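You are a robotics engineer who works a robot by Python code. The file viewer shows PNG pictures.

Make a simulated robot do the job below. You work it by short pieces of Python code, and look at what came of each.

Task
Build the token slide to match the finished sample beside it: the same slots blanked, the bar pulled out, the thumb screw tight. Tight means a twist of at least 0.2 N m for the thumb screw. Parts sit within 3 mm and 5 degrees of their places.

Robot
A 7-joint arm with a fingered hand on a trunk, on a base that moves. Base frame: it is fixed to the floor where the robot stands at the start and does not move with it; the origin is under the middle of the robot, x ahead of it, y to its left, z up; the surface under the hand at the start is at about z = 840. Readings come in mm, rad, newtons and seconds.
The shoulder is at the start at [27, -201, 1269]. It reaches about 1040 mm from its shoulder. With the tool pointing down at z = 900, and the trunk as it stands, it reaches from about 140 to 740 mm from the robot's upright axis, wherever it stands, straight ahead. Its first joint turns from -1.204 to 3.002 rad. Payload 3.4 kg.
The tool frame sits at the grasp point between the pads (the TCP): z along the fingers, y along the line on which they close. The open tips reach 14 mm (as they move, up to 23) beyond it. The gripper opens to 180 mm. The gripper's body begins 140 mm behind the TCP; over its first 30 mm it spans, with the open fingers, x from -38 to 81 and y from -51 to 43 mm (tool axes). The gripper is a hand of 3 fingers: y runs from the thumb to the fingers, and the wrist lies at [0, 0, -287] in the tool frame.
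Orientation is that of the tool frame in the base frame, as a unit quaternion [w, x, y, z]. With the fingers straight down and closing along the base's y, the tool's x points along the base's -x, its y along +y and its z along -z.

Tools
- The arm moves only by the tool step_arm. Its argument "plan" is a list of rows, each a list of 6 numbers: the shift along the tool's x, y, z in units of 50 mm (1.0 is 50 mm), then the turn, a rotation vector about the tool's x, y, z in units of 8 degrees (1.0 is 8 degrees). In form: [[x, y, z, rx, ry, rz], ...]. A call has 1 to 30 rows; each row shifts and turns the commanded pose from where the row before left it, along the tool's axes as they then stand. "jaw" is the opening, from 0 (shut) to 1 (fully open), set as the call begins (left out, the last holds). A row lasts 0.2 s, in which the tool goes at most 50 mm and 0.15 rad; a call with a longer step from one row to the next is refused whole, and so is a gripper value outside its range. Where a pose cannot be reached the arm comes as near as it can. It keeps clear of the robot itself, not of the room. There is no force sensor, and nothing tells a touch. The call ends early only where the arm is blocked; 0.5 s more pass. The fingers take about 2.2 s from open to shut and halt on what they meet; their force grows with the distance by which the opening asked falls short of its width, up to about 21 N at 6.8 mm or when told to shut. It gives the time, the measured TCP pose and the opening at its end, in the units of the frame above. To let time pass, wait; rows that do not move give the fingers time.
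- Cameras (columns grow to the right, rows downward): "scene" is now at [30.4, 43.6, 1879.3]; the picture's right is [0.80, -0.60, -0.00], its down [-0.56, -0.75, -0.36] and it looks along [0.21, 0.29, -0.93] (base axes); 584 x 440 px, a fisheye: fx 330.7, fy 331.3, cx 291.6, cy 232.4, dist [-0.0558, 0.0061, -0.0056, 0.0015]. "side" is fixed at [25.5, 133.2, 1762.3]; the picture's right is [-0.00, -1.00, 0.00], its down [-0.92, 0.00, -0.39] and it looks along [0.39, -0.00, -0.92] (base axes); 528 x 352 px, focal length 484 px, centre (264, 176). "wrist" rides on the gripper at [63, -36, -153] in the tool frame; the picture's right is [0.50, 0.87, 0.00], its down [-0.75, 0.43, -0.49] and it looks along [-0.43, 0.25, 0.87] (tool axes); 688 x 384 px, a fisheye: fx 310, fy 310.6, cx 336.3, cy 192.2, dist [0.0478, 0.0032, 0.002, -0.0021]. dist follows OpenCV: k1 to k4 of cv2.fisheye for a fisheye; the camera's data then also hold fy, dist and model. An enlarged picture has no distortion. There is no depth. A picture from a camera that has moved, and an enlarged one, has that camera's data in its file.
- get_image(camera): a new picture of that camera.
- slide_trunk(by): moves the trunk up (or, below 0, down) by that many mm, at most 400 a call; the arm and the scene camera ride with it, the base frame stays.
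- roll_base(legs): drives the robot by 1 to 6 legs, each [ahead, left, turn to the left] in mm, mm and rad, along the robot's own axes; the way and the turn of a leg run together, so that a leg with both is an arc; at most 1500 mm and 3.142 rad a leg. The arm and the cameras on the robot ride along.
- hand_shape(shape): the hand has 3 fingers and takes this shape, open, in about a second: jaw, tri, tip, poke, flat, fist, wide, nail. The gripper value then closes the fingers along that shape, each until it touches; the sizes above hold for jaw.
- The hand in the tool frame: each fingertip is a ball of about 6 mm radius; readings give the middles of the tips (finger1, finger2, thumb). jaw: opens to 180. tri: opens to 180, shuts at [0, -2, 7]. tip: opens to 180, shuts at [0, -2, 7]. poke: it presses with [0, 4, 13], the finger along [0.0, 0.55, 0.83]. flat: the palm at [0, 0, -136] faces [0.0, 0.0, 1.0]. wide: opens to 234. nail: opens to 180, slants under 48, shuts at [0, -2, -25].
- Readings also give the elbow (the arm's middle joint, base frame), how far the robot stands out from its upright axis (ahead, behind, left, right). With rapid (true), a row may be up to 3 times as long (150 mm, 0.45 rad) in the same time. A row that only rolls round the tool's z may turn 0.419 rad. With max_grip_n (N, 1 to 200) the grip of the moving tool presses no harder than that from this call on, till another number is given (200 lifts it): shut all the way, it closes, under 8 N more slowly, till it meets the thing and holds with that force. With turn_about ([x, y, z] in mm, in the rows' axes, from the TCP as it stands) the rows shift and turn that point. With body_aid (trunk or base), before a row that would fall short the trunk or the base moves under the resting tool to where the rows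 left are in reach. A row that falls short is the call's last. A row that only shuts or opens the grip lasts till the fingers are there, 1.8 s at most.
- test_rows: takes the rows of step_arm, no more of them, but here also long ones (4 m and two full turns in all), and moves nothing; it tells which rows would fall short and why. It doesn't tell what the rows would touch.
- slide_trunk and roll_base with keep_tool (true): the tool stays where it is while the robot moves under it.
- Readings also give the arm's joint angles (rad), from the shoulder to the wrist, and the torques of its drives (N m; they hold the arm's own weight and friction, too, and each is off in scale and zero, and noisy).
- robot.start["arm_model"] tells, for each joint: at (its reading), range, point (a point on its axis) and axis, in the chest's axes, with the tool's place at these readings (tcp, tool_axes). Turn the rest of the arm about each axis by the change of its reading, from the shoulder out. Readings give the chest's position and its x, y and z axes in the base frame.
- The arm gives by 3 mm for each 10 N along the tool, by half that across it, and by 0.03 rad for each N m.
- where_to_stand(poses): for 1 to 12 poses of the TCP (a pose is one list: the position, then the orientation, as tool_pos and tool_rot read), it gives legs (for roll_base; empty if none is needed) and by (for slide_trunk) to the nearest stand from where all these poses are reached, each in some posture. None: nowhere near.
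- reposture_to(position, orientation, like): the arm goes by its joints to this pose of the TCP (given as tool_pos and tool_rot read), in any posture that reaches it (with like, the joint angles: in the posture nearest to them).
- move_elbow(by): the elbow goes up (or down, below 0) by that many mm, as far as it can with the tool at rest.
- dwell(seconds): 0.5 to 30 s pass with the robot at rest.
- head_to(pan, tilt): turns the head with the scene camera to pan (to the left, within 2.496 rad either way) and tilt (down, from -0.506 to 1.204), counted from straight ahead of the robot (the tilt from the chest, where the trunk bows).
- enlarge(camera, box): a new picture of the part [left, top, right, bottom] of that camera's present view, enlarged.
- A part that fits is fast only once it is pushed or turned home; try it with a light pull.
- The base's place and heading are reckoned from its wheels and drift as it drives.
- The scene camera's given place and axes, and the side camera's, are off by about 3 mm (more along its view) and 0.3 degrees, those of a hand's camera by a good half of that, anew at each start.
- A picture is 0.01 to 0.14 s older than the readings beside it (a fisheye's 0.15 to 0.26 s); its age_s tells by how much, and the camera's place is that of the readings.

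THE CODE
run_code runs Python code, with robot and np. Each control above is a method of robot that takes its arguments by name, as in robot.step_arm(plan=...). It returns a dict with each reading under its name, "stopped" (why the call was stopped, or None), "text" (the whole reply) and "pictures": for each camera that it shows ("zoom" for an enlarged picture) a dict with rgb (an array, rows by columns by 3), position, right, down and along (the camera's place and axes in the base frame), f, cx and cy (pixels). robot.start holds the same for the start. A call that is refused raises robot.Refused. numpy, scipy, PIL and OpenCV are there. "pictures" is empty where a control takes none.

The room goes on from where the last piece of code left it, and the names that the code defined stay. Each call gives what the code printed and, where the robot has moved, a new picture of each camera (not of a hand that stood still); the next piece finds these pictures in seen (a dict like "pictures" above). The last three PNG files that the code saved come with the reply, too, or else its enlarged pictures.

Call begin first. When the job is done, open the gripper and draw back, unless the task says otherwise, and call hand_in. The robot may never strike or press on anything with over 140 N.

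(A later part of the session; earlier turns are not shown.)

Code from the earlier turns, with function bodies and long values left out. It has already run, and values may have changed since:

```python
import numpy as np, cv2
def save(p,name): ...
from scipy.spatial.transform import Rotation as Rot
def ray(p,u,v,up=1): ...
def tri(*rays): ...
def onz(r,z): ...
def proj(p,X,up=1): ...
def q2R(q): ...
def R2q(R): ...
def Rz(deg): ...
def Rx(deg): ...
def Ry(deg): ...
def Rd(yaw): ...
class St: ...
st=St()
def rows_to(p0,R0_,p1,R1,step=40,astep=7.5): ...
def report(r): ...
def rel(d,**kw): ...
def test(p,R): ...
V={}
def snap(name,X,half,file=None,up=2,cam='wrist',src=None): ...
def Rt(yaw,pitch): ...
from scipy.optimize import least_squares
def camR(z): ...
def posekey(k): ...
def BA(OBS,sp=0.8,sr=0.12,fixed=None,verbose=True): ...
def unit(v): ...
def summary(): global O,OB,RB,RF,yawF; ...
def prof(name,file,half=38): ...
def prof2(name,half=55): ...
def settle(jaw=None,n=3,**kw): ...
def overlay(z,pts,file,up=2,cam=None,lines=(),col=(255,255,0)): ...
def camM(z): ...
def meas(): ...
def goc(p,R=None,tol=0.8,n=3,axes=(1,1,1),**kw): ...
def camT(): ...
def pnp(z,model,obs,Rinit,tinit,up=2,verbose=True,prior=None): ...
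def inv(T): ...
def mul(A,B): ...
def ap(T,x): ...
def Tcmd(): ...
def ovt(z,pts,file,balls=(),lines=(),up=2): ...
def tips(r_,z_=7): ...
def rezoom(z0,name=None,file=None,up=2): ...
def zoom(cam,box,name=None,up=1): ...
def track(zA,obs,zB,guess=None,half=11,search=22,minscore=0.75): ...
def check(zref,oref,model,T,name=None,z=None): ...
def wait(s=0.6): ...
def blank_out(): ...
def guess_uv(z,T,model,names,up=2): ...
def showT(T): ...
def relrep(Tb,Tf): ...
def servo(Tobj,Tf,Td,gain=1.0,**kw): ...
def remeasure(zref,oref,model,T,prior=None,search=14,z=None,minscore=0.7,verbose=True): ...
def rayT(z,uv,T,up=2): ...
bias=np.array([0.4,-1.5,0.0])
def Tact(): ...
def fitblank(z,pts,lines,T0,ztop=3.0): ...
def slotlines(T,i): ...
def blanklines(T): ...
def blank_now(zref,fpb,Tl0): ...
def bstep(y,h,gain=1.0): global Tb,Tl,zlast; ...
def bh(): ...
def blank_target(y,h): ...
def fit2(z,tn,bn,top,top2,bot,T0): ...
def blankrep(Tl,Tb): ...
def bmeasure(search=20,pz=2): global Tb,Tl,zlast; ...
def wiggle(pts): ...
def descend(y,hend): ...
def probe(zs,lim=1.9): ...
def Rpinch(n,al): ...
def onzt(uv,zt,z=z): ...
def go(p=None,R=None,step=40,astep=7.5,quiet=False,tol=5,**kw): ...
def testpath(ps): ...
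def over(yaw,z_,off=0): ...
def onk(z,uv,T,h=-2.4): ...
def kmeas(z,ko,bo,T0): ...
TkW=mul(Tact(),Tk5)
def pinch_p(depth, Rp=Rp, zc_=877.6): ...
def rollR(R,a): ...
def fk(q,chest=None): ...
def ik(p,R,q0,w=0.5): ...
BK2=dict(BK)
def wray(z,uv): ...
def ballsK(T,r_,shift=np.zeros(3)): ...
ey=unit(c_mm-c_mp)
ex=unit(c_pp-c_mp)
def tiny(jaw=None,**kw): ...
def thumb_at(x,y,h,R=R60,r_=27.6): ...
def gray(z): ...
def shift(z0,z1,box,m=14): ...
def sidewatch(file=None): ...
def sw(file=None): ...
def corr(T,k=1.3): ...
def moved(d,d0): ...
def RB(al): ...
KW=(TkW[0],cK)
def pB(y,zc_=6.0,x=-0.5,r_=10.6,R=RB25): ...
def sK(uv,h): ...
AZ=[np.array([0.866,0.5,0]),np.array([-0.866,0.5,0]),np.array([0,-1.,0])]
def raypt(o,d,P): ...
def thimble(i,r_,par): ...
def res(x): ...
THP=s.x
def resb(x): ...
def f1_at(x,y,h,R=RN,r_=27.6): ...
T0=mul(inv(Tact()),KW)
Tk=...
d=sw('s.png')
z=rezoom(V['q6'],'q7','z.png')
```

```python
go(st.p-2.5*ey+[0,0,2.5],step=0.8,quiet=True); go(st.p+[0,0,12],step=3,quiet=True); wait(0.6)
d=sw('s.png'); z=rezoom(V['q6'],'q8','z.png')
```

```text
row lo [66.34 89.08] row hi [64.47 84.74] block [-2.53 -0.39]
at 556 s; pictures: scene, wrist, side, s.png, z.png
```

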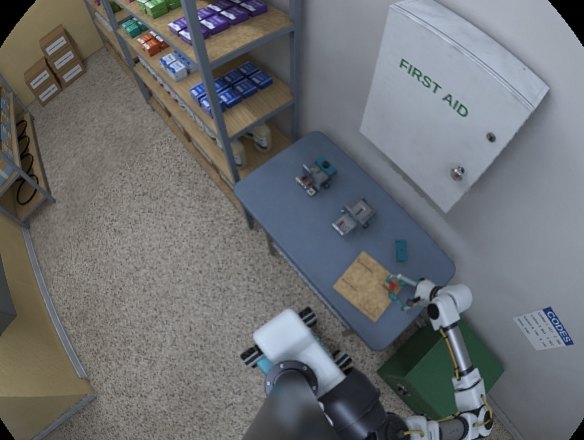

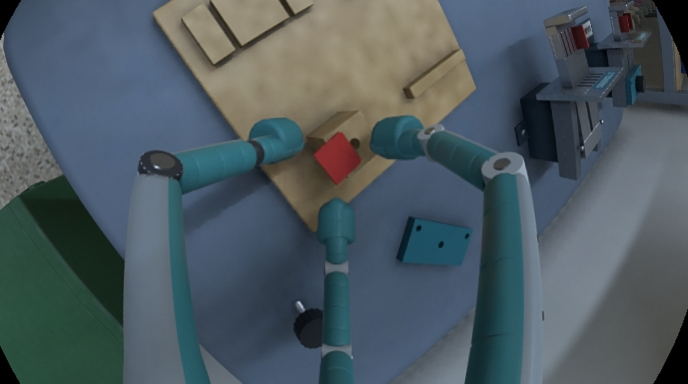

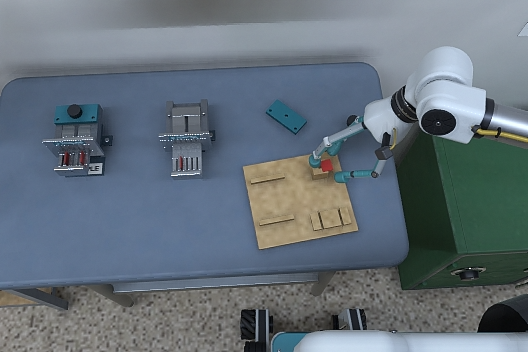

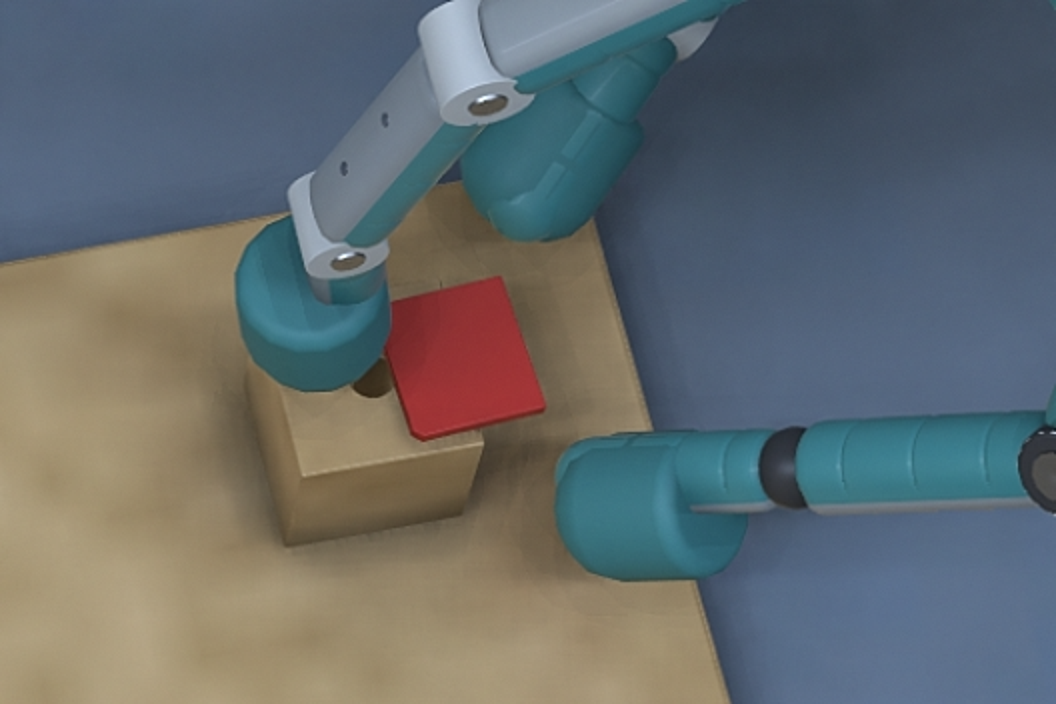

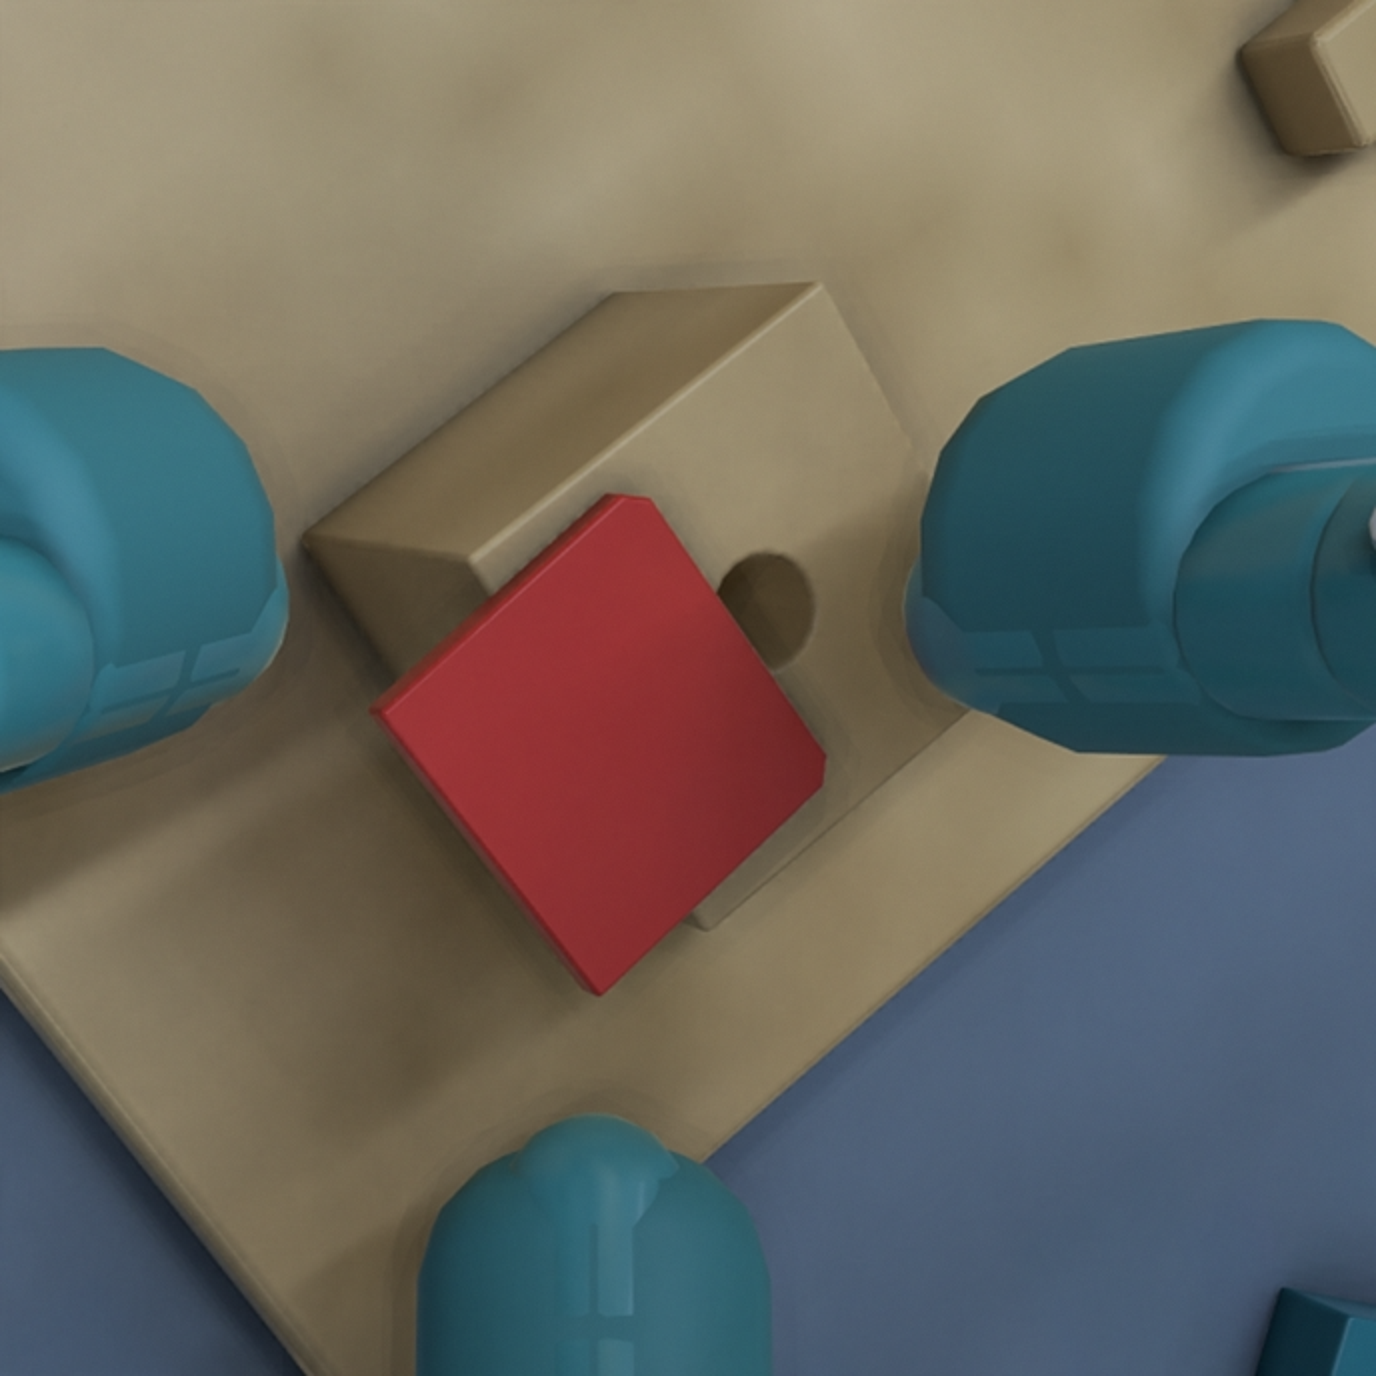

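```python
z=V['q8']; T0=mul(inv(Tact()),KW)
Tk=pnp(z,BK2,{'mp':(821,281),'mm':(468,558),'pm':(706,932),'mm0':(303,540),'mp0':(614,293)},T0[0],T0[1],prior=[5,5,5,0.3,0.3,0.7])
Pb={k:onk(z,v,Tk) for k,v in dict(a=(601,996),b=(382,712),c=(619,497),d=(651,499),e=(827,757),f=(823,784)).items()}; print(Pb)
KW2=mul(Tact(),Tk); print(KW2)
pc=(Pb['a']+Pb['b']+Pb['d']+Pb['e'])/4; pc[2]=-1.2; rot=np.degrees(np.arctan2(*(Pb['a']-Pb['b'])[[1,0]])); print(pc,rot)
TP=(Rz(rot),pc)   # plate in block frame
def boxd(X,h): return np.linalg.norm(np.maximum(np.abs(X)-h,0))
def clear(Th,r_):
    """Th: tool in block frame -> clearances to plate, block for each finger (thimble, ball)"""
    out=[]
    for i in range(3):
        C,u,R=thimble(i,r_,THP); B=AZ[i]*(r_+0.3)+[0,0,8]
        cs=[ap(Th,C+u*s) for s in (0,4,8,12,16)]; b=ap(Th,B)
        dp=min(min(boxd(ap(inv(TP),c),np.array([12,11,1.2]))-R for c in cs),boxd(ap(inv(TP),b),np.array([12,11,1.2]))-6.4)
        db=min(min(boxd(c-[0,0,15],np.array([15,15,15]))-R for c in cs),boxd(b-[0,0,15],np.array([15,15,15]))-6.4)
        out.append((round(dp,1),round(db,1)))
    return out
def handK(al,y,zc_,r_=11.3,x=0):
    a=np.radians(al); z_=np.array([0,-np.cos(a),np.sin(a)]); y_=np.array([0,-np.sin(a),-np.cos(a)]); R=Rz(rot)@np.c_[np.cross(y_,z_),y_,z_]
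    t=ap(TP,np.array([x,0,0]))+Rz(rot)@np.array([0,y-pc[1],zc_+1.2])
    return R,t-R@np.array([0,-r_,7])
for al in (30,35,40):
  for r_ in (20,16,13,12,11,10):
    Th=handK(al,23.5,6.5); print(al,r_,[tuple(map(float,c)) for c in clear(Th,r_)],[ap(Th,b).round(1) for b in tips(r_)][1:])
```

```text
pnp rms 1.42 worst mm0 3.2 delta [-2.4   2.69 -1.45 -0.09 -0.22 -0.33]
{'a': array([12.49, 24.14, -2.4 ]), 'b': array([-11.54,  25.61,  -2.4 ]), 'c': array([-12.85,   5.29,  -2.4 ]), 'd': array([-11.46,   3.54,  -2.4 ]), 'e': array([ 9.81,  2.34, -2.4 ]), 'f': array([11.12,  3.56, -2.4 ])}
(array([[ 0.98,  0.19,  0.  ],
       [ 0.19, -0.98,  0.  ],
       [ 0.  , -0.  , -1.  ]]), array([424.23,  22.54, 877.94]))
[-0.18 13.91 -1.2 ] -3.4823024201931574
30 20 [(4.3, 5.5), (4.3, 5.1), (8.6, 4.4)] [array([ 17. ,  11.8, -11.9]), array([ 0.7, 27.8, 14. ])]
30 16 [(1.3, 2.4), (1.3, 2.1), (4.9, 2.4)] [array([ 13.7,  13. , -10.2]), array([ 0.5, 25.8, 10.6])]
30 13 [(-0.9, 0.3), (-0.9, 0.2), (2.3, 0.9)] [array([11.1, 13.9, -8.9]), array([ 0.5, 24.3,  8. ])]
30 12 [(-1.7, -0.3), (-1.7, -0.3), (1.5, 0.4)] [array([10.3, 14.2, -8.5]), array([ 0.4, 23.8,  7.1])]
30 11 [(-2.5, -0.8), (-2.5, -0.8), (0.6, -0.1)] [array([ 9.4, 14.5, -8. ]), array([ 0.4, 23.3,  6.2])]
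30 10 [(-3.2, -1.3), (-3.2, -1.3), (-0.3, -0.6)] [array([ 8.6, 14.8, -7.6]), array([ 0.4, 22.8,  5.4])]
35 20 [(3.4, 4.5), (3.4, 4.0), (8.3, 5.5)] [array([ 17. ,  10.2, -10.9]), array([ 0.7, 28.5, 13.6])]
35 16 [(0.4, 1.4), (0.4, 1.1), (4.8, 3.2)] [array([13.6, 11.6, -9.3]), array([ 0.6, 26.2, 10.4])]
35 13 [(-1.8, -0.6), (-1.8, -0.8), (2.3, 1.5)] [array([11. , 12.6, -8.1]), array([ 0.5, 24.5,  7.9])]
35 12 [(-2.6, -1.2), (-2.6, -1.3), (1.4, 1.0)] [array([10.2, 12.9, -7.7]), array([ 0.4, 23.9,  7.1])]
35 11 [(-3.3, -1.8), (-3.3, -1.8), (0.5, 0.4)] [array([ 9.3, 13.3, -7.3]), array([ 0.4, 23.3,  6.3])]
35 10 [(-4.1, -2.2), (-4.1, -2.2), (-0.4, -0.2)] [array([ 8.5, 13.6, -6.9]), array([ 0.4, 22.7,  5.4])]
40 20 [(2.5, 3.4), (2.5, 2.9), (8.1, 6.6)] [array([16.9,  8.8, -9.8]), array([ 0.7, 29.1, 13.2])]
40 16 [(-0.6, 0.3), (-0.6, -0.1), (4.6, 4.1)] [array([13.5, 10.3, -8.3]), array([ 0.6, 26.5, 10.1])]
40 13 [(-2.7, -1.7), (-2.7, -1.9), (2.1, 2.1)] [array([10.9, 11.4, -7.1]), array([ 0.5, 24.6,  7.8])]
40 12 [(-3.5, -2.3), (-3.5, -2.5), (1.2, 1.5)] [array([10.1, 11.8, -6.8]), array([ 0.4, 23.9,  7. ])]
40 11 [(-4.3, -2.8), (-4.3, -2.9), (0.3, 0.9)] [array([ 9.3, 12.1, -6.4]), array([ 0.4, 23.3,  6.3])]
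40 10 [(-5.0, -3.3), (-5.0, -3.3), (-0.6, 0.2)] [array([ 8.4, 12.5, -6. ]), array([ 0.4, 22.6,  5.5])]
at 556 s; pictures: none, as the robot has not moved
```

```python
cK=np.array([423.5,22.4,877.9]); KW=(TkW[0],cK)
def cmdK(Th): T=mul(KW,Th); return T[1]-bias,T[0]
Tfin=handK(30,23.5,4.6)
for r_ in (20,18,16,14,13,12,11): print(r_,[tuple(map(float,c)) for c in clear(Tfin,r_)])
pF,RFin=cmdK(Tfin); eyb=KW[0]@Rz(rot)@np.array([0,1.,0]); exb=KW[0]@Rz(rot)@np.array([1.,0,0]); print(pF,eyb)
go(st.p+[0,0,45]+10*ey,step=12,quiet=True)
go(pF+45*eyb+[0,0,50],RFin,step=20,astep=6,jaw=0.14); print(st.last['joint angles'])
go(pF+36*eyb,step=12); go(pF+18*eyb,step=4); wait(0.6)
d=sw('s.png'); z=rezoom(V['p1'],'r2','z.png'); print(st.last['fingertips'])
```

```text
20 [(6.0, 7.1), (6.0, 6.8), (6.7, 4.4)]
18 [(4.5, 5.6), (4.5, 5.3), (4.8, 3.4)]
16 [(3.2, 4.1), (3.2, 3.9), (3.0, 2.4)]
14 [(1.5, 2.8), (1.5, 2.7), (1.3, 1.4)]
13 [(0.8, 2.2), (0.8, 2.1), (0.4, 0.9)]
12 [(0.0, 1.6), (0.0, 1.5), (-0.4, 0.4)]
11 [(-0.7, 1.1), (-0.7, 1.1), (-1.3, -0.1)]
[428.02   0.48 886.49] [ 0.25 -0.97 -0.  ]
t 560.6 cmd [439.1  -43.13 936.31] meas-cmd [-1.8  -2.17 -2.01] rot err deg [ 0.3  -0.05 -0.06] w 25.4 stop None
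[0.716, 0.894, -1.052, 1.794, 2.059, -1.068, -1.361]
t 562.1 cmd [436.89 -34.41 886.34] meas-cmd [-1.19 -1.79 -0.84] rot err deg [ 0.3  -0.05 -0.06] w 25.4 stop None
t 563.6 cmd [432.45 -16.97 886.42] meas-cmd [-2.65 -0.73 -1.72] rot err deg [ 0.15 -0.07 -0.06] w 25.4 stop None
row lo [66.32 85.22] row hi [61.46 84.67] block [-2.53 -0.35]
[[16.8, 8.6, 7.2], [-17.3, 9.8, 8.1], [-0.3, -18.5, 7.3]]
at 564 s; pictures: scene, wrist, side, s.png, z.png
```

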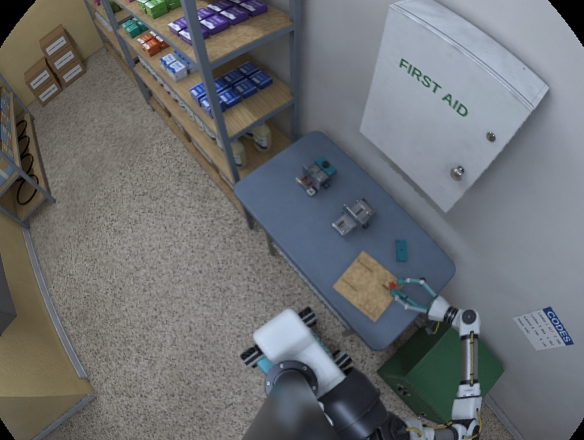

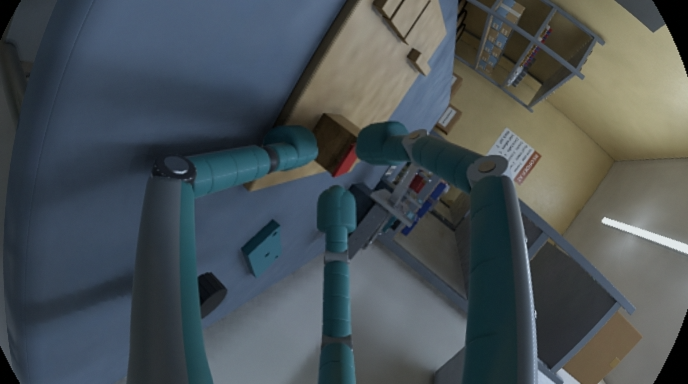

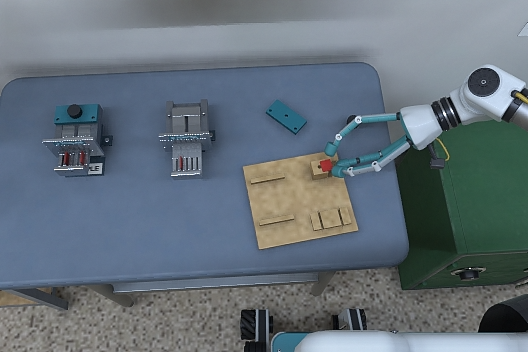

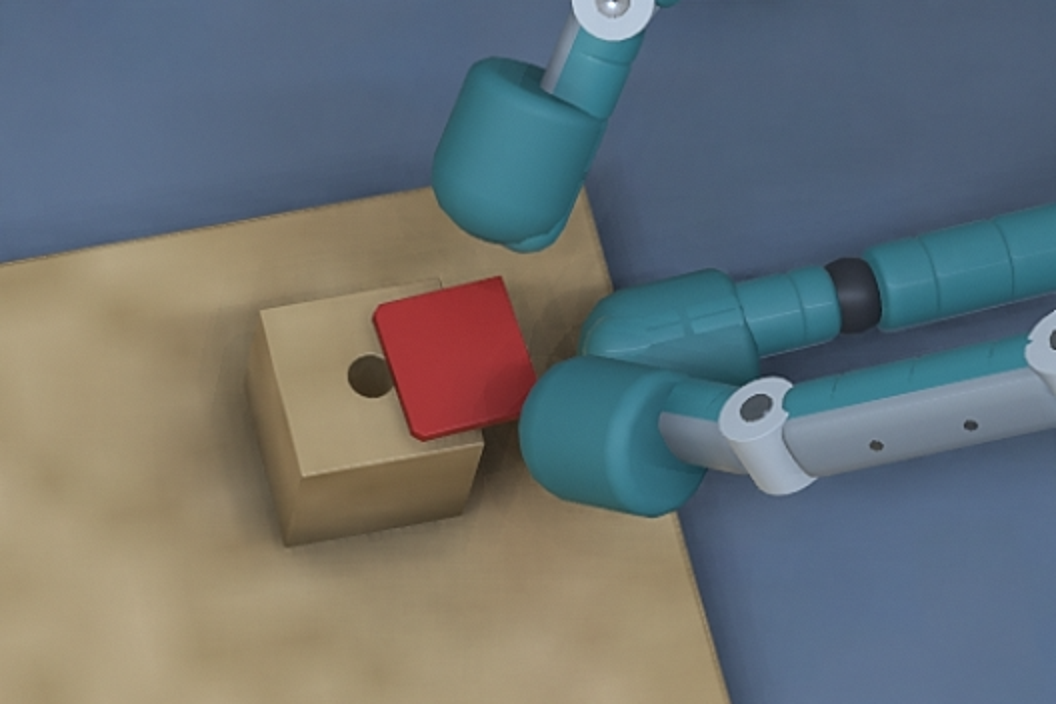

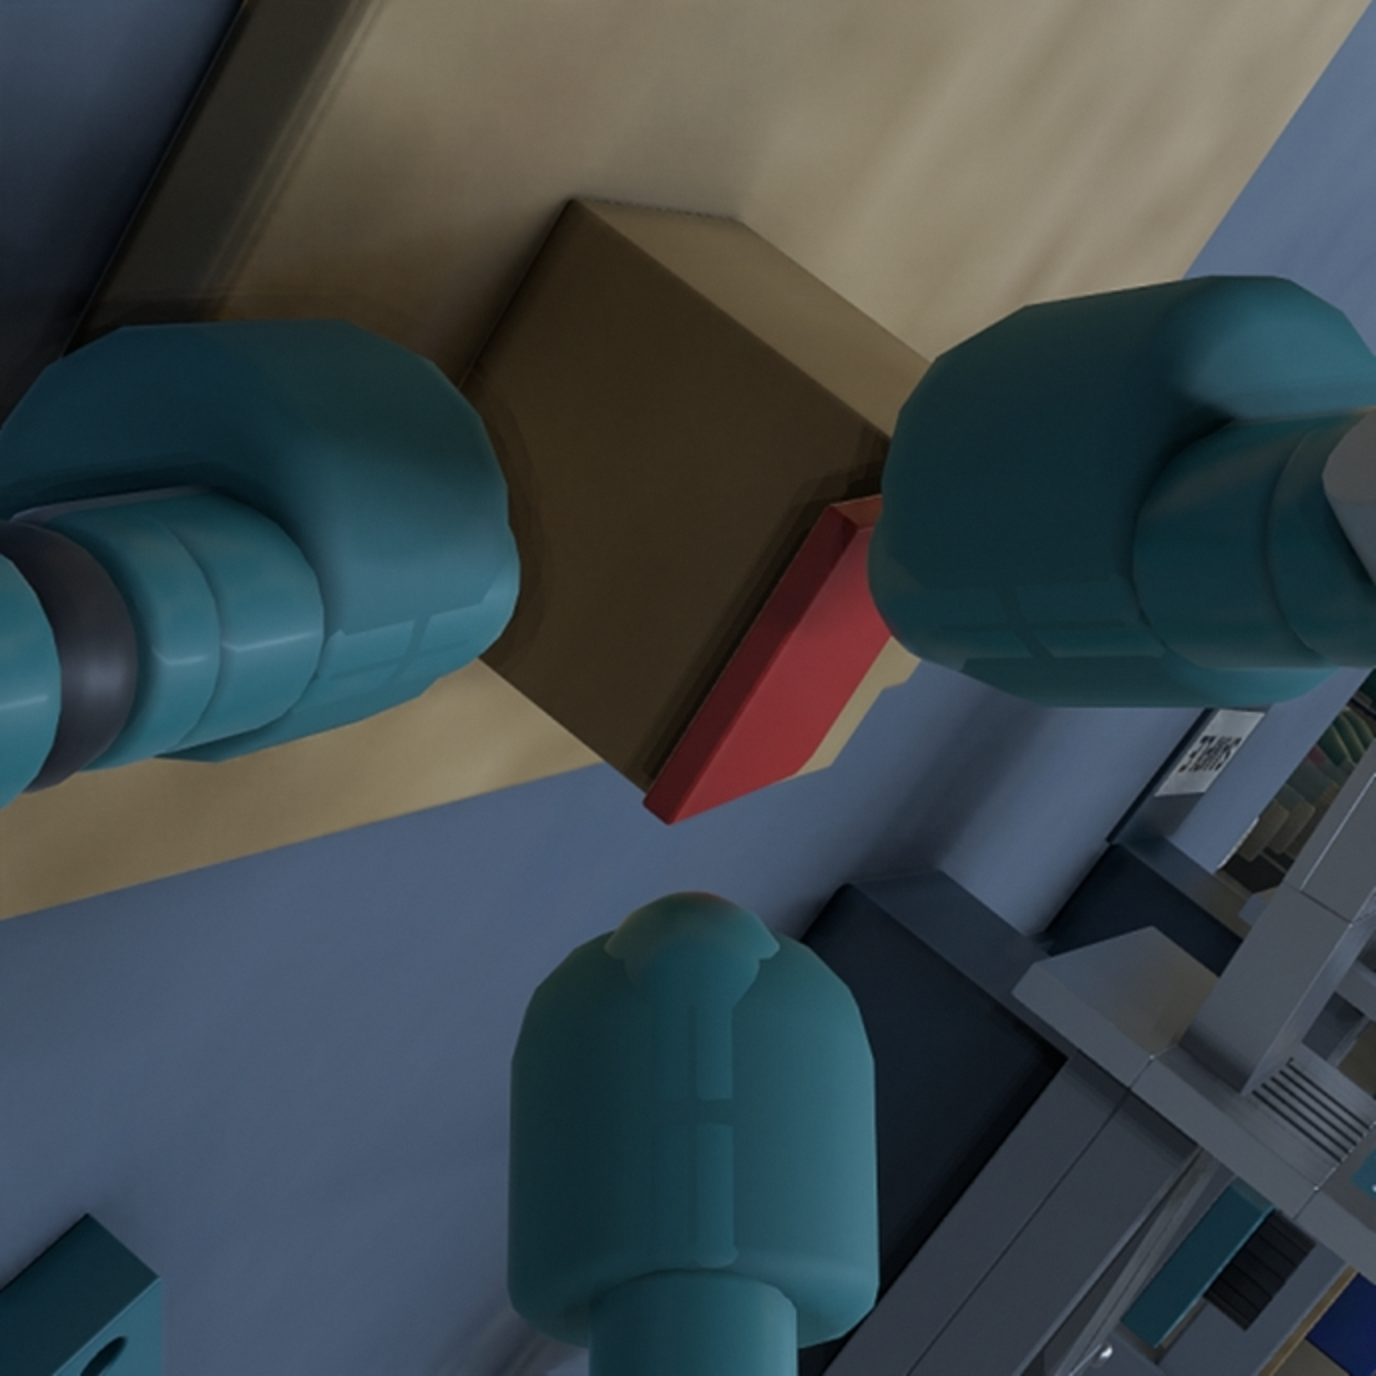

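```python
BK4=dict(BK2)
for k in 'abcdef': BK4[k]=Pb[k].copy(); BK4[k+'0']=Pb[k]*[1,1,0]
zs=d['z']
# block in the side camera's world
def projS(X): return proj(zs,X,2)
sobs={'mm':(483,443),'mp':(302,476),'pp':(261,311),'mp0':(286,547),'mm0':(462,515),'a':(501,276),'b':(546,407),'f':(379,303)}
def TS(x): return Rz(x[3])@KW[0],cK+x[:3]
s=least_squares(lambda x:np.r_[np.concatenate([projS(ap(TS(x),BK4[k]))-v for k,v in sobs.items()]),(x[2]+1)*0.5],np.zeros(4)); KS=TS(s.x); print(s.x,np.abs(s.fun).max())
def fithand(zw,wobs,zs,sout,T0,tipsr):
    Rc,tc=camT()
    def pose(x): return Rot.from_rotvec(np.radians(x[3:])).as_matrix()@T0[0],T0[1]+x[:3]
    def f(x,full=False):
        Th=pose(x); Ti=inv(Th); e=[]
        for k,uv in wobs.items():
            c=(ap(Ti,BK4[k])-tc)@Rc; e+=list(((np.array([zw['cx']+zw['f']*c[0]/c[2],zw['cy']+zw['f']*c[1]/c[2]])+.5)*2-.5-uv)/3.)
        e2=[]
        for i,ps in sout.items():
            C,u,R=thimble(i,tipsr[i],THP); Tw=mul(KS,Th)
            for uv in ps:
                o,d_=ray(zs,*uv,2); e2.append((min(raypt(o,d_,ap(Tw,C+u*t)) for t in np.linspace(0,12,13))-R)/0.6)
        return (e,e2) if full else np.r_[e,e2,x[3:]/0.4]
    s=least_squares(f,np.zeros(6),loss='soft_l1'); e,e2=f(s.x,True); print('delta',s.x,'wrist px',np.abs(e).max()*3,'side mm',np.round(np.array(e2)*.6,1)); return pose(s.x)
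def radii(): return [np.array(b)@AZ[i] for i,b in enumerate(st.last['fingertips'])]
wobs={'mm0':(573,199),'mp0':(744,221),'b0':(829,505),'b':(858,529),'a0':(643,802),'a':(671,825),'pp':(832,766)}
sout={0:[(520,425),(527,395),(550,368),(530,470),(560,497),(610,510)],1:[(433,175),(440,210),(465,232),(495,243),(445,130),(570,205)],2:[(581,335),(592,310),(615,293),(660,279)]}
T0=mul(inv(KW),Tact()); Th=fithand(V['r2'],wobs,zs,sout,T0,[19,19.3,18.7]); print(Th[1],Tfin[1],Th[1]-Tfin[1])
Th2=fithand(V['r2'],wobs,zs,{},T0,[19,19.3,18.7]); print(Th2[1]-Tfin[1])
```

```text
[-0.15 -1.7  -7.04  0.12] 3.020626757142118
delta [ 0.9  -0.72  2.25  0.19 -0.08  0.38] wrist px 4.377558049317486 side mm [-0.1 -0.2 -0.4  0.6  0.7  1.1  0.3  0.7  0.  -0.3  0.3 -1.1 -1.8 -0.9 -0.4  0.4]
[ 2.43 41.14 -6.44] [ 0.43 23.89 -8.69] [ 2.   17.25  2.25]
delta [ 0.3   1.56  1.63  0.38 -0.09  0.45] wrist px 1.8186315189182096 side mm []
[ 1.4  19.52  1.63]
at 564 s; pictures: none, as the robot has not moved
```

```python
d0=sw()
def moved(d,d0): return abs(d['lo'][0]-d0['lo'][0])>0.25 or abs(d['hi'][0]-d0['hi'][0])>0.25 or np.abs(d['block']-d0['block']).max()>0.15
go(st.p+[0,0,2]-0.5*exb,step=1,quiet=True)
for s_ in [4,3,3,2]:
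    go(st.p-s_*eyb,step=1.2,quiet=True); wait(0.5); d=sw()
    if moved(d,d0): print('MOVED'); break
d=sw('s.png'); z=rezoom(V['p1'],'r3','z.png'); print(st.last['fingertips'])
```

```text
row lo [66.32 85.22] row hi [61.45 84.74] block [-2.53 -0.35]
row lo [66.32 82.26] row hi [61.41 84.74] block [-2.53 -0.35]
row lo [66.32 79.84] row hi [61.46 84.74] block [-2.53 -0.35]
row lo [66.32 77.24] row hi [61.46 84.84] block [-2.57 -0.35]
row lo [66.32 75.3 ] row hi [61.46 84.89] block [-2.57 -0.35]
row lo [66.32 75.31] row hi [61.46 84.89] block [-2.57 -0.35]
[[16.8, 8.6, 7.2], [-17.3, 9.8, 8.1], [-0.3, -18.5, 7.3]]
at 570 s; pictures: scene, wrist, side, s.png, z.png
```

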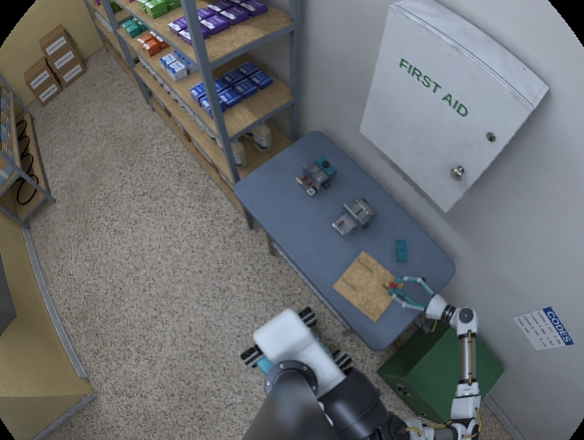

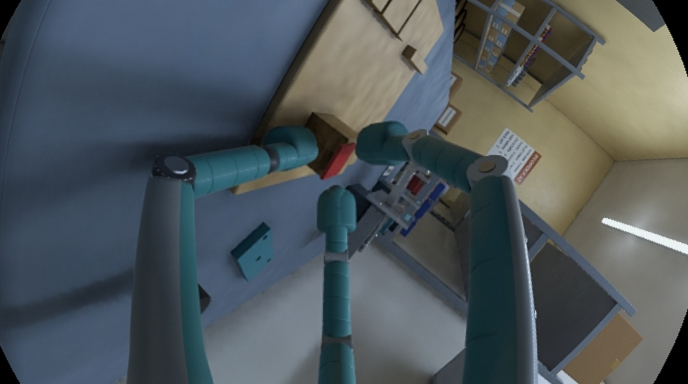

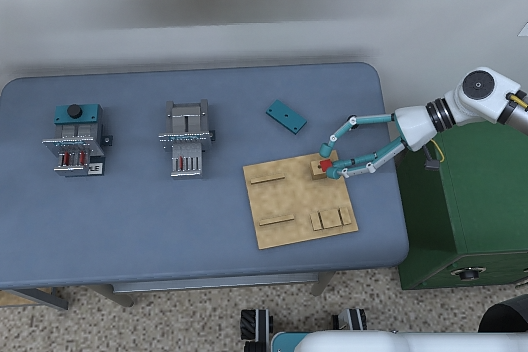

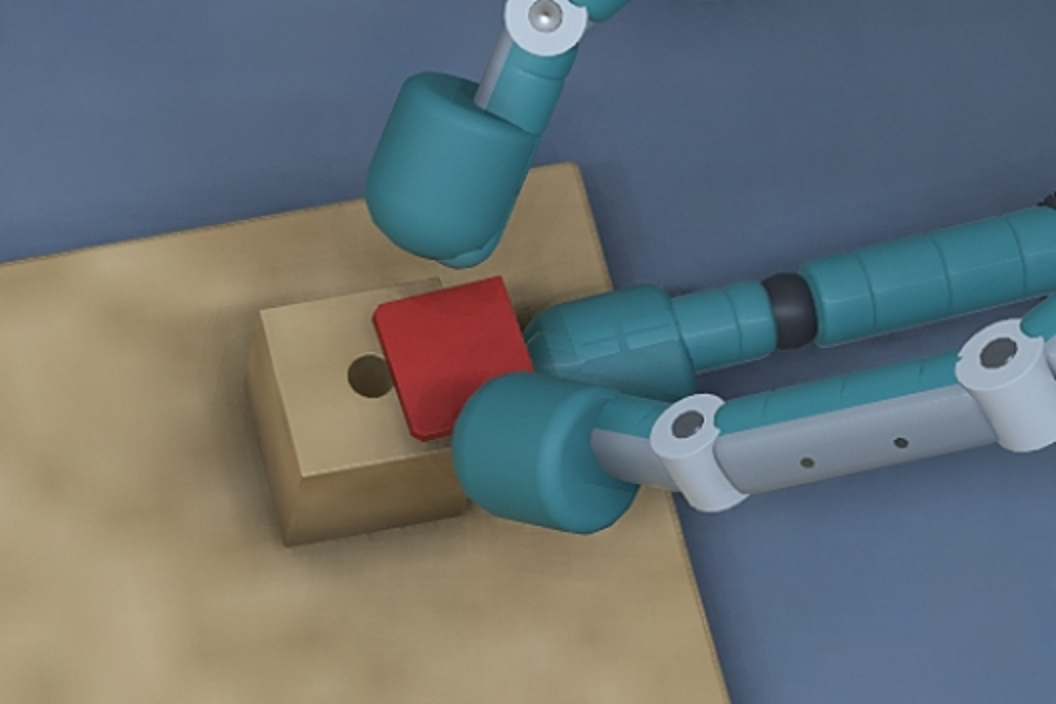

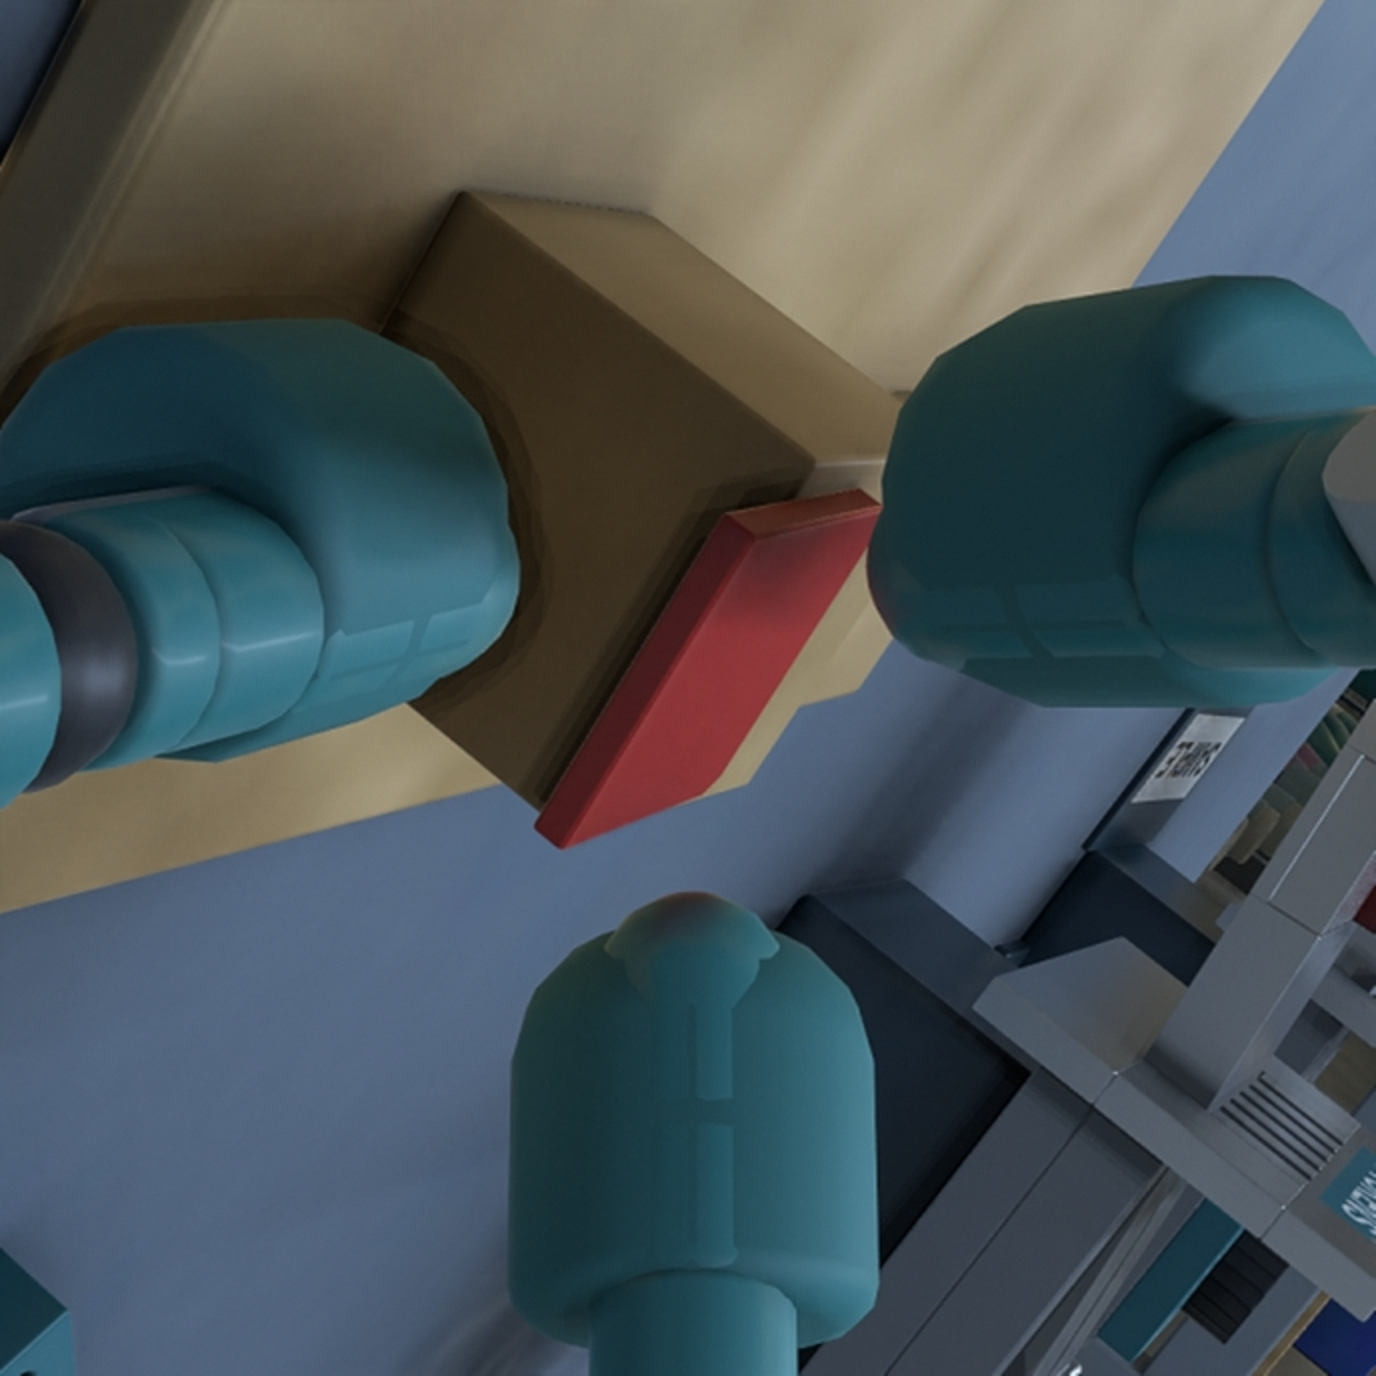

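```python
zs=d['z']
wobs={'mm0':(461,191),'mp0':(651,213),'mm':(816,465),'b0':(723,515),'b':(753,538),'a0':(534,827),'a':(563,850),'pp':(748,783),'c0':(862,489),'c':(880,505)}
sout={0:[(452,442),(459,412),(483,384),(463,487),(493,514),(543,527)],1:[(366,190),(373,225),(398,247),(428,259),(378,146),(503,221)]}
T0=mul(inv(KW),Tact()); Th=fithand(V['r3'],wobs,zs,sout,T0,[19,19.3,18.7]); print(Th[1]-Tfin[1])
Th2=fithand(V['r3'],wobs,zs,{},T0,[19,19.3,18.7]); print(Th2[1]-Tfin[1])
print('thumb ball front from side', onz(ray(zs,520,342,2),KS[1][2]-11))
print(ap(inv(KS),onz(ray(zs,520,342,2),KS[1][2]-11)), ap(Th,np.array([0,-19,8.])))
```

```text
delta [ 0.73 -0.5   2.62  0.45 -0.05  0.37] wrist px 6.048298364946049 side mm [-0.2 -0.3 -0.5  0.4  0.6  1.   0.2  0.6 -0.1 -0.3  0.2 -1. ]
[0.6  5.51 0.62]
delta [ 0.04  1.92  1.9   0.64 -0.13  0.55] wrist px 8.428730975902226 side mm []
[-0.1   7.93 -0.1 ]
thumb ball front from side [434.24  -5.1  859.86]
[ 5.83 27.44 10.88] [ 1.15 31.81 12.41]
at 570 s; pictures: none, as the robot has not moved
```

```python
ok=True
for s_ in [2,2,1.0,0.8]:
    go(st.p-s_*eyb+[0,0,0.08],step=0.8,quiet=True); wait(0.5); d=sidewatch(); print(d['lo'],d['hi'],d['block'])
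    if abs(d['hi'][0]-d0['hi'][0])>0.25 and d['hi'][0]<d0['hi'][0] or np.abs(d['block']-d0['block']).max()>0.3: print('MOVED'); ok=False; break
d=sw('s.png'); z=rezoom(V['p1'],'r4','z.png'); print(st.last['fingertips'])
```

```text
[66.33 72.63] [61.46 84.67] [-2.57 -0.35]
[66.33 71.32] [61.46 84.67] [-2.57 -0.35]
[66.33 70.32] [61.46 84.67] [-2.57 -0.39]
[66.33 70.13] [61.46 84.67] [-2.57 -0.39]
row lo [66.33 70.31] row hi [61.46 84.67] block [-2.57 -0.39]
[[16.8, 8.6, 7.2], [-17.3, 9.8, 8.1], [-0.3, -18.5, 7.3]]
at 575 s; pictures: scene, wrist, side, s.png, z.png
```

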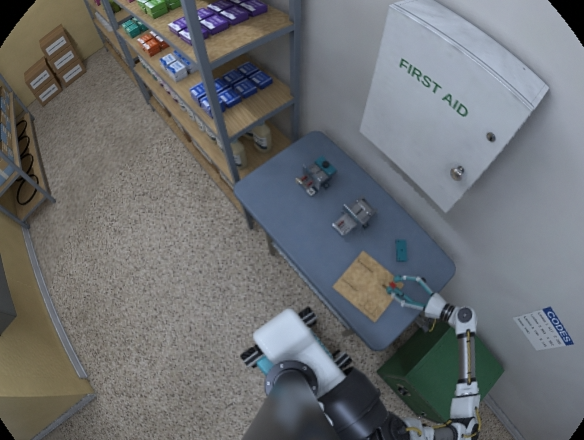

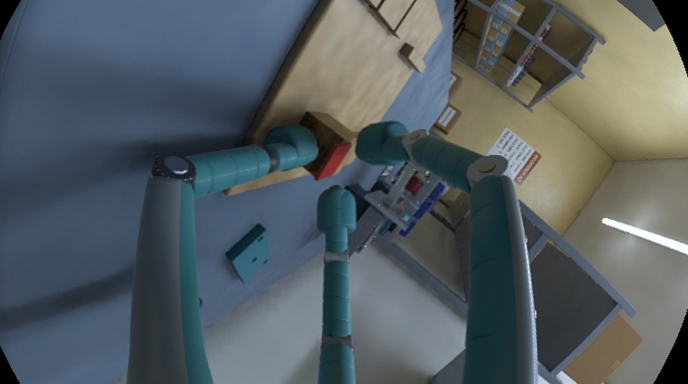

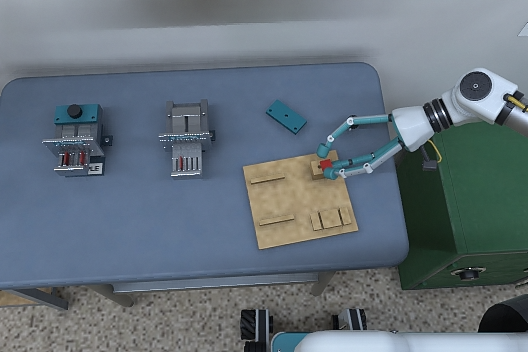

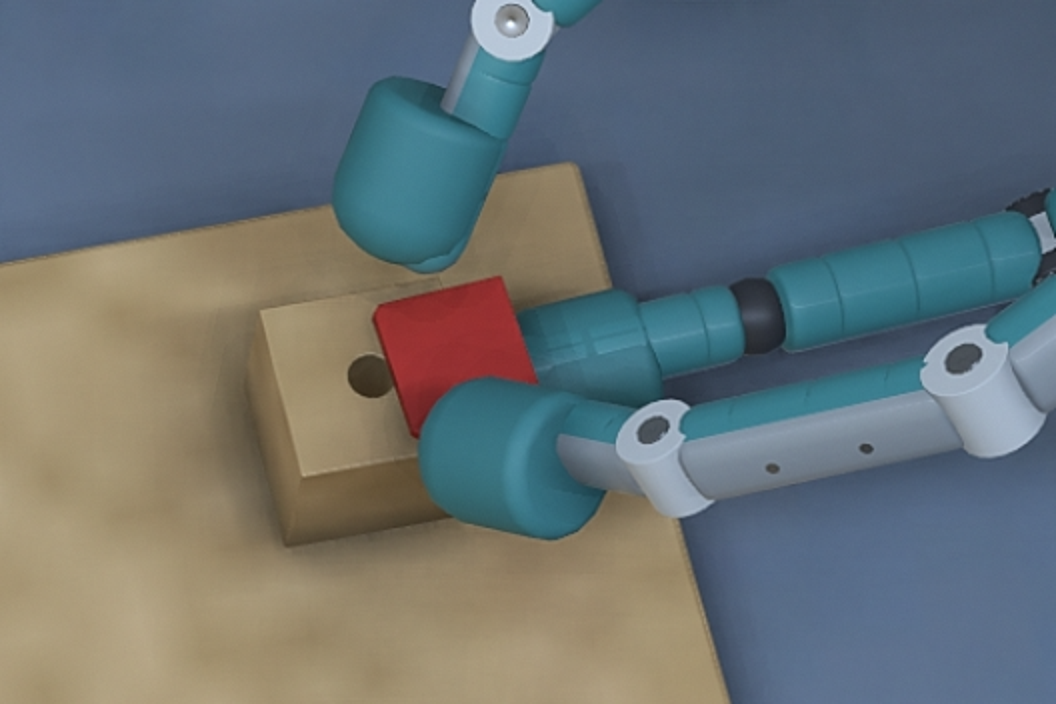

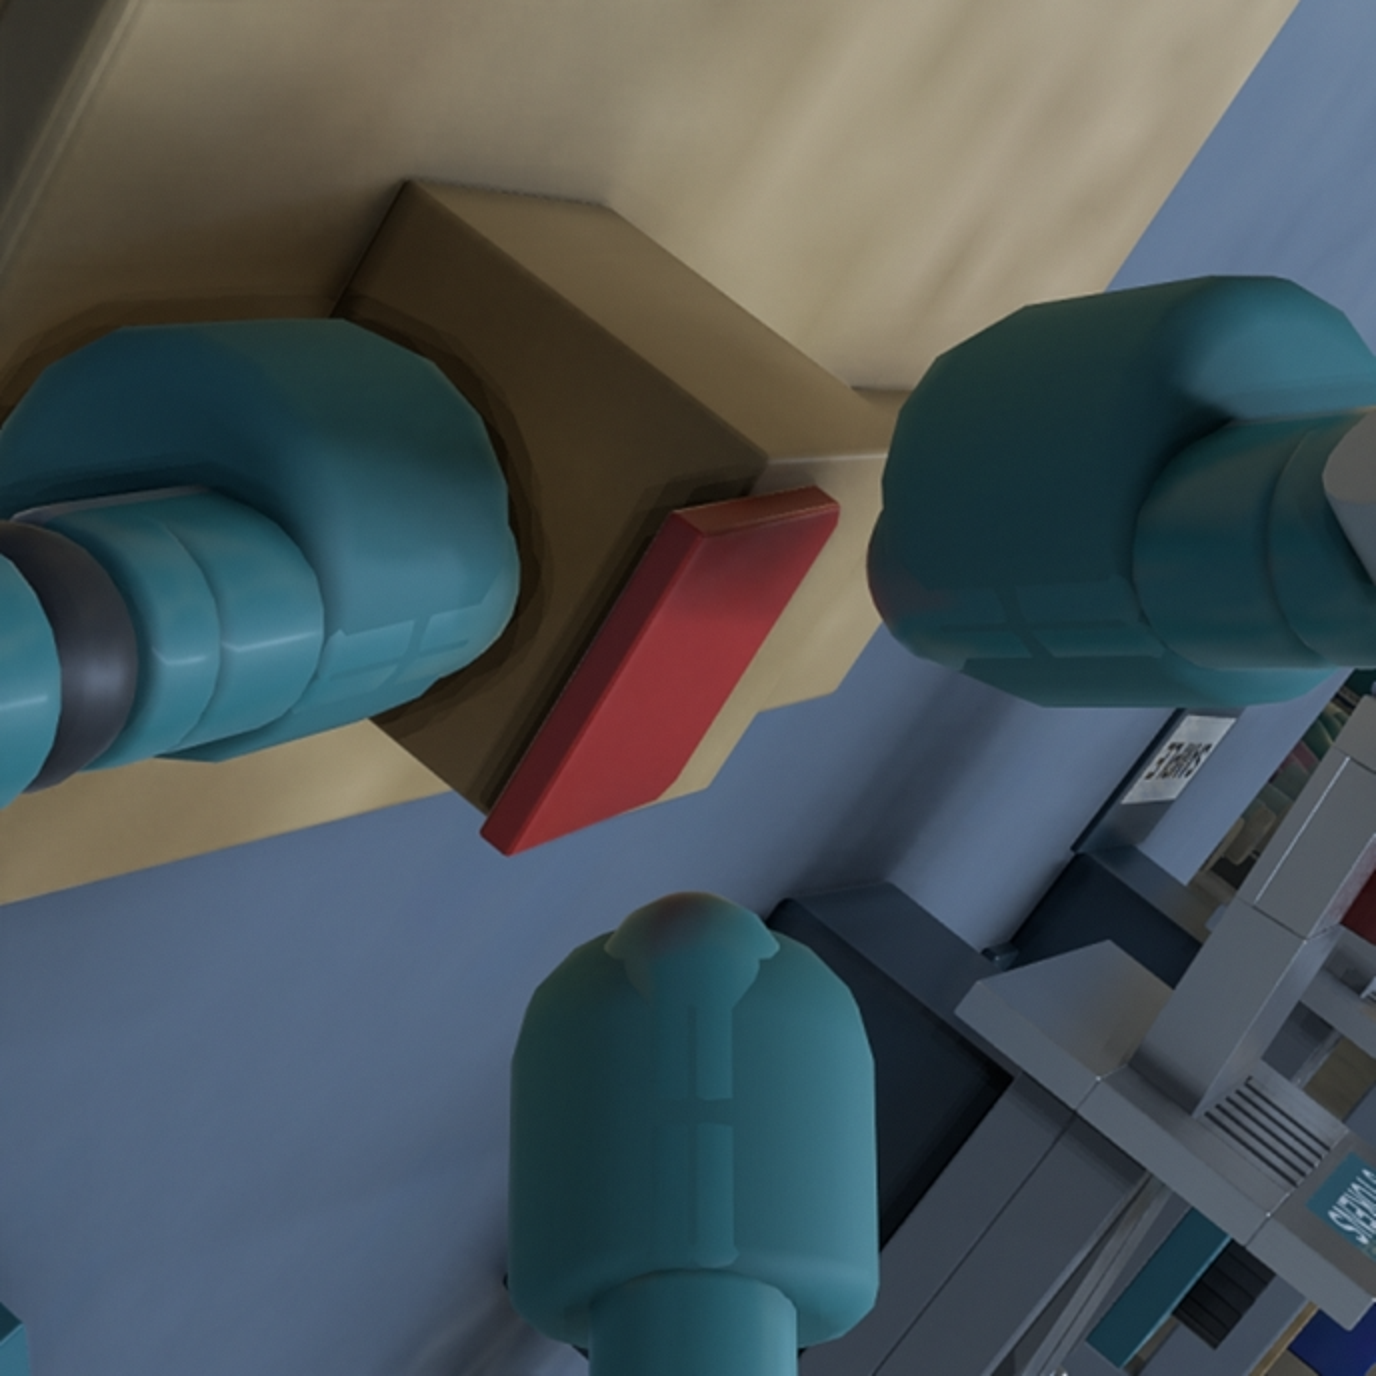

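```python
settle(0.1,2,max_grip_n=4); wait(0.5); d=sw(); print(st.last['gripper_width'],st.last['fingertips'])
z=rezoom(V['p1'],'r5','z.png')
if abs(d['hi'][0]-d0['hi'][0])<0.3 and np.abs(d['block']-d0['block']).max()<0.3:
    settle(0.068,2); wait(0.5); d=sw('s.png'); print(st.last['gripper_width'],st.last['fingertips'])
    z=rezoom(V['p1'],'r6','z2.png')
```

```text
row lo [66.34 68.47] row hi [61.47 84.6 ] block [-2.57 -0.39]
19.0 [[12.3, 7.7, 7.1], [-12.8, 7.7, 5.9], [0.4, -16.1, 7.3]]
row lo [64.82 68.09] row hi [59.93 83.17] block [-2.57 -0.35]
9.2 [[7.4, 5.1, 6.7], [-7.2, 4.7, 6.0], [-0.6, -11.2, 6.8]]
at 579 s; pictures: scene, wrist, side, z.png, s.png, z2.png
```

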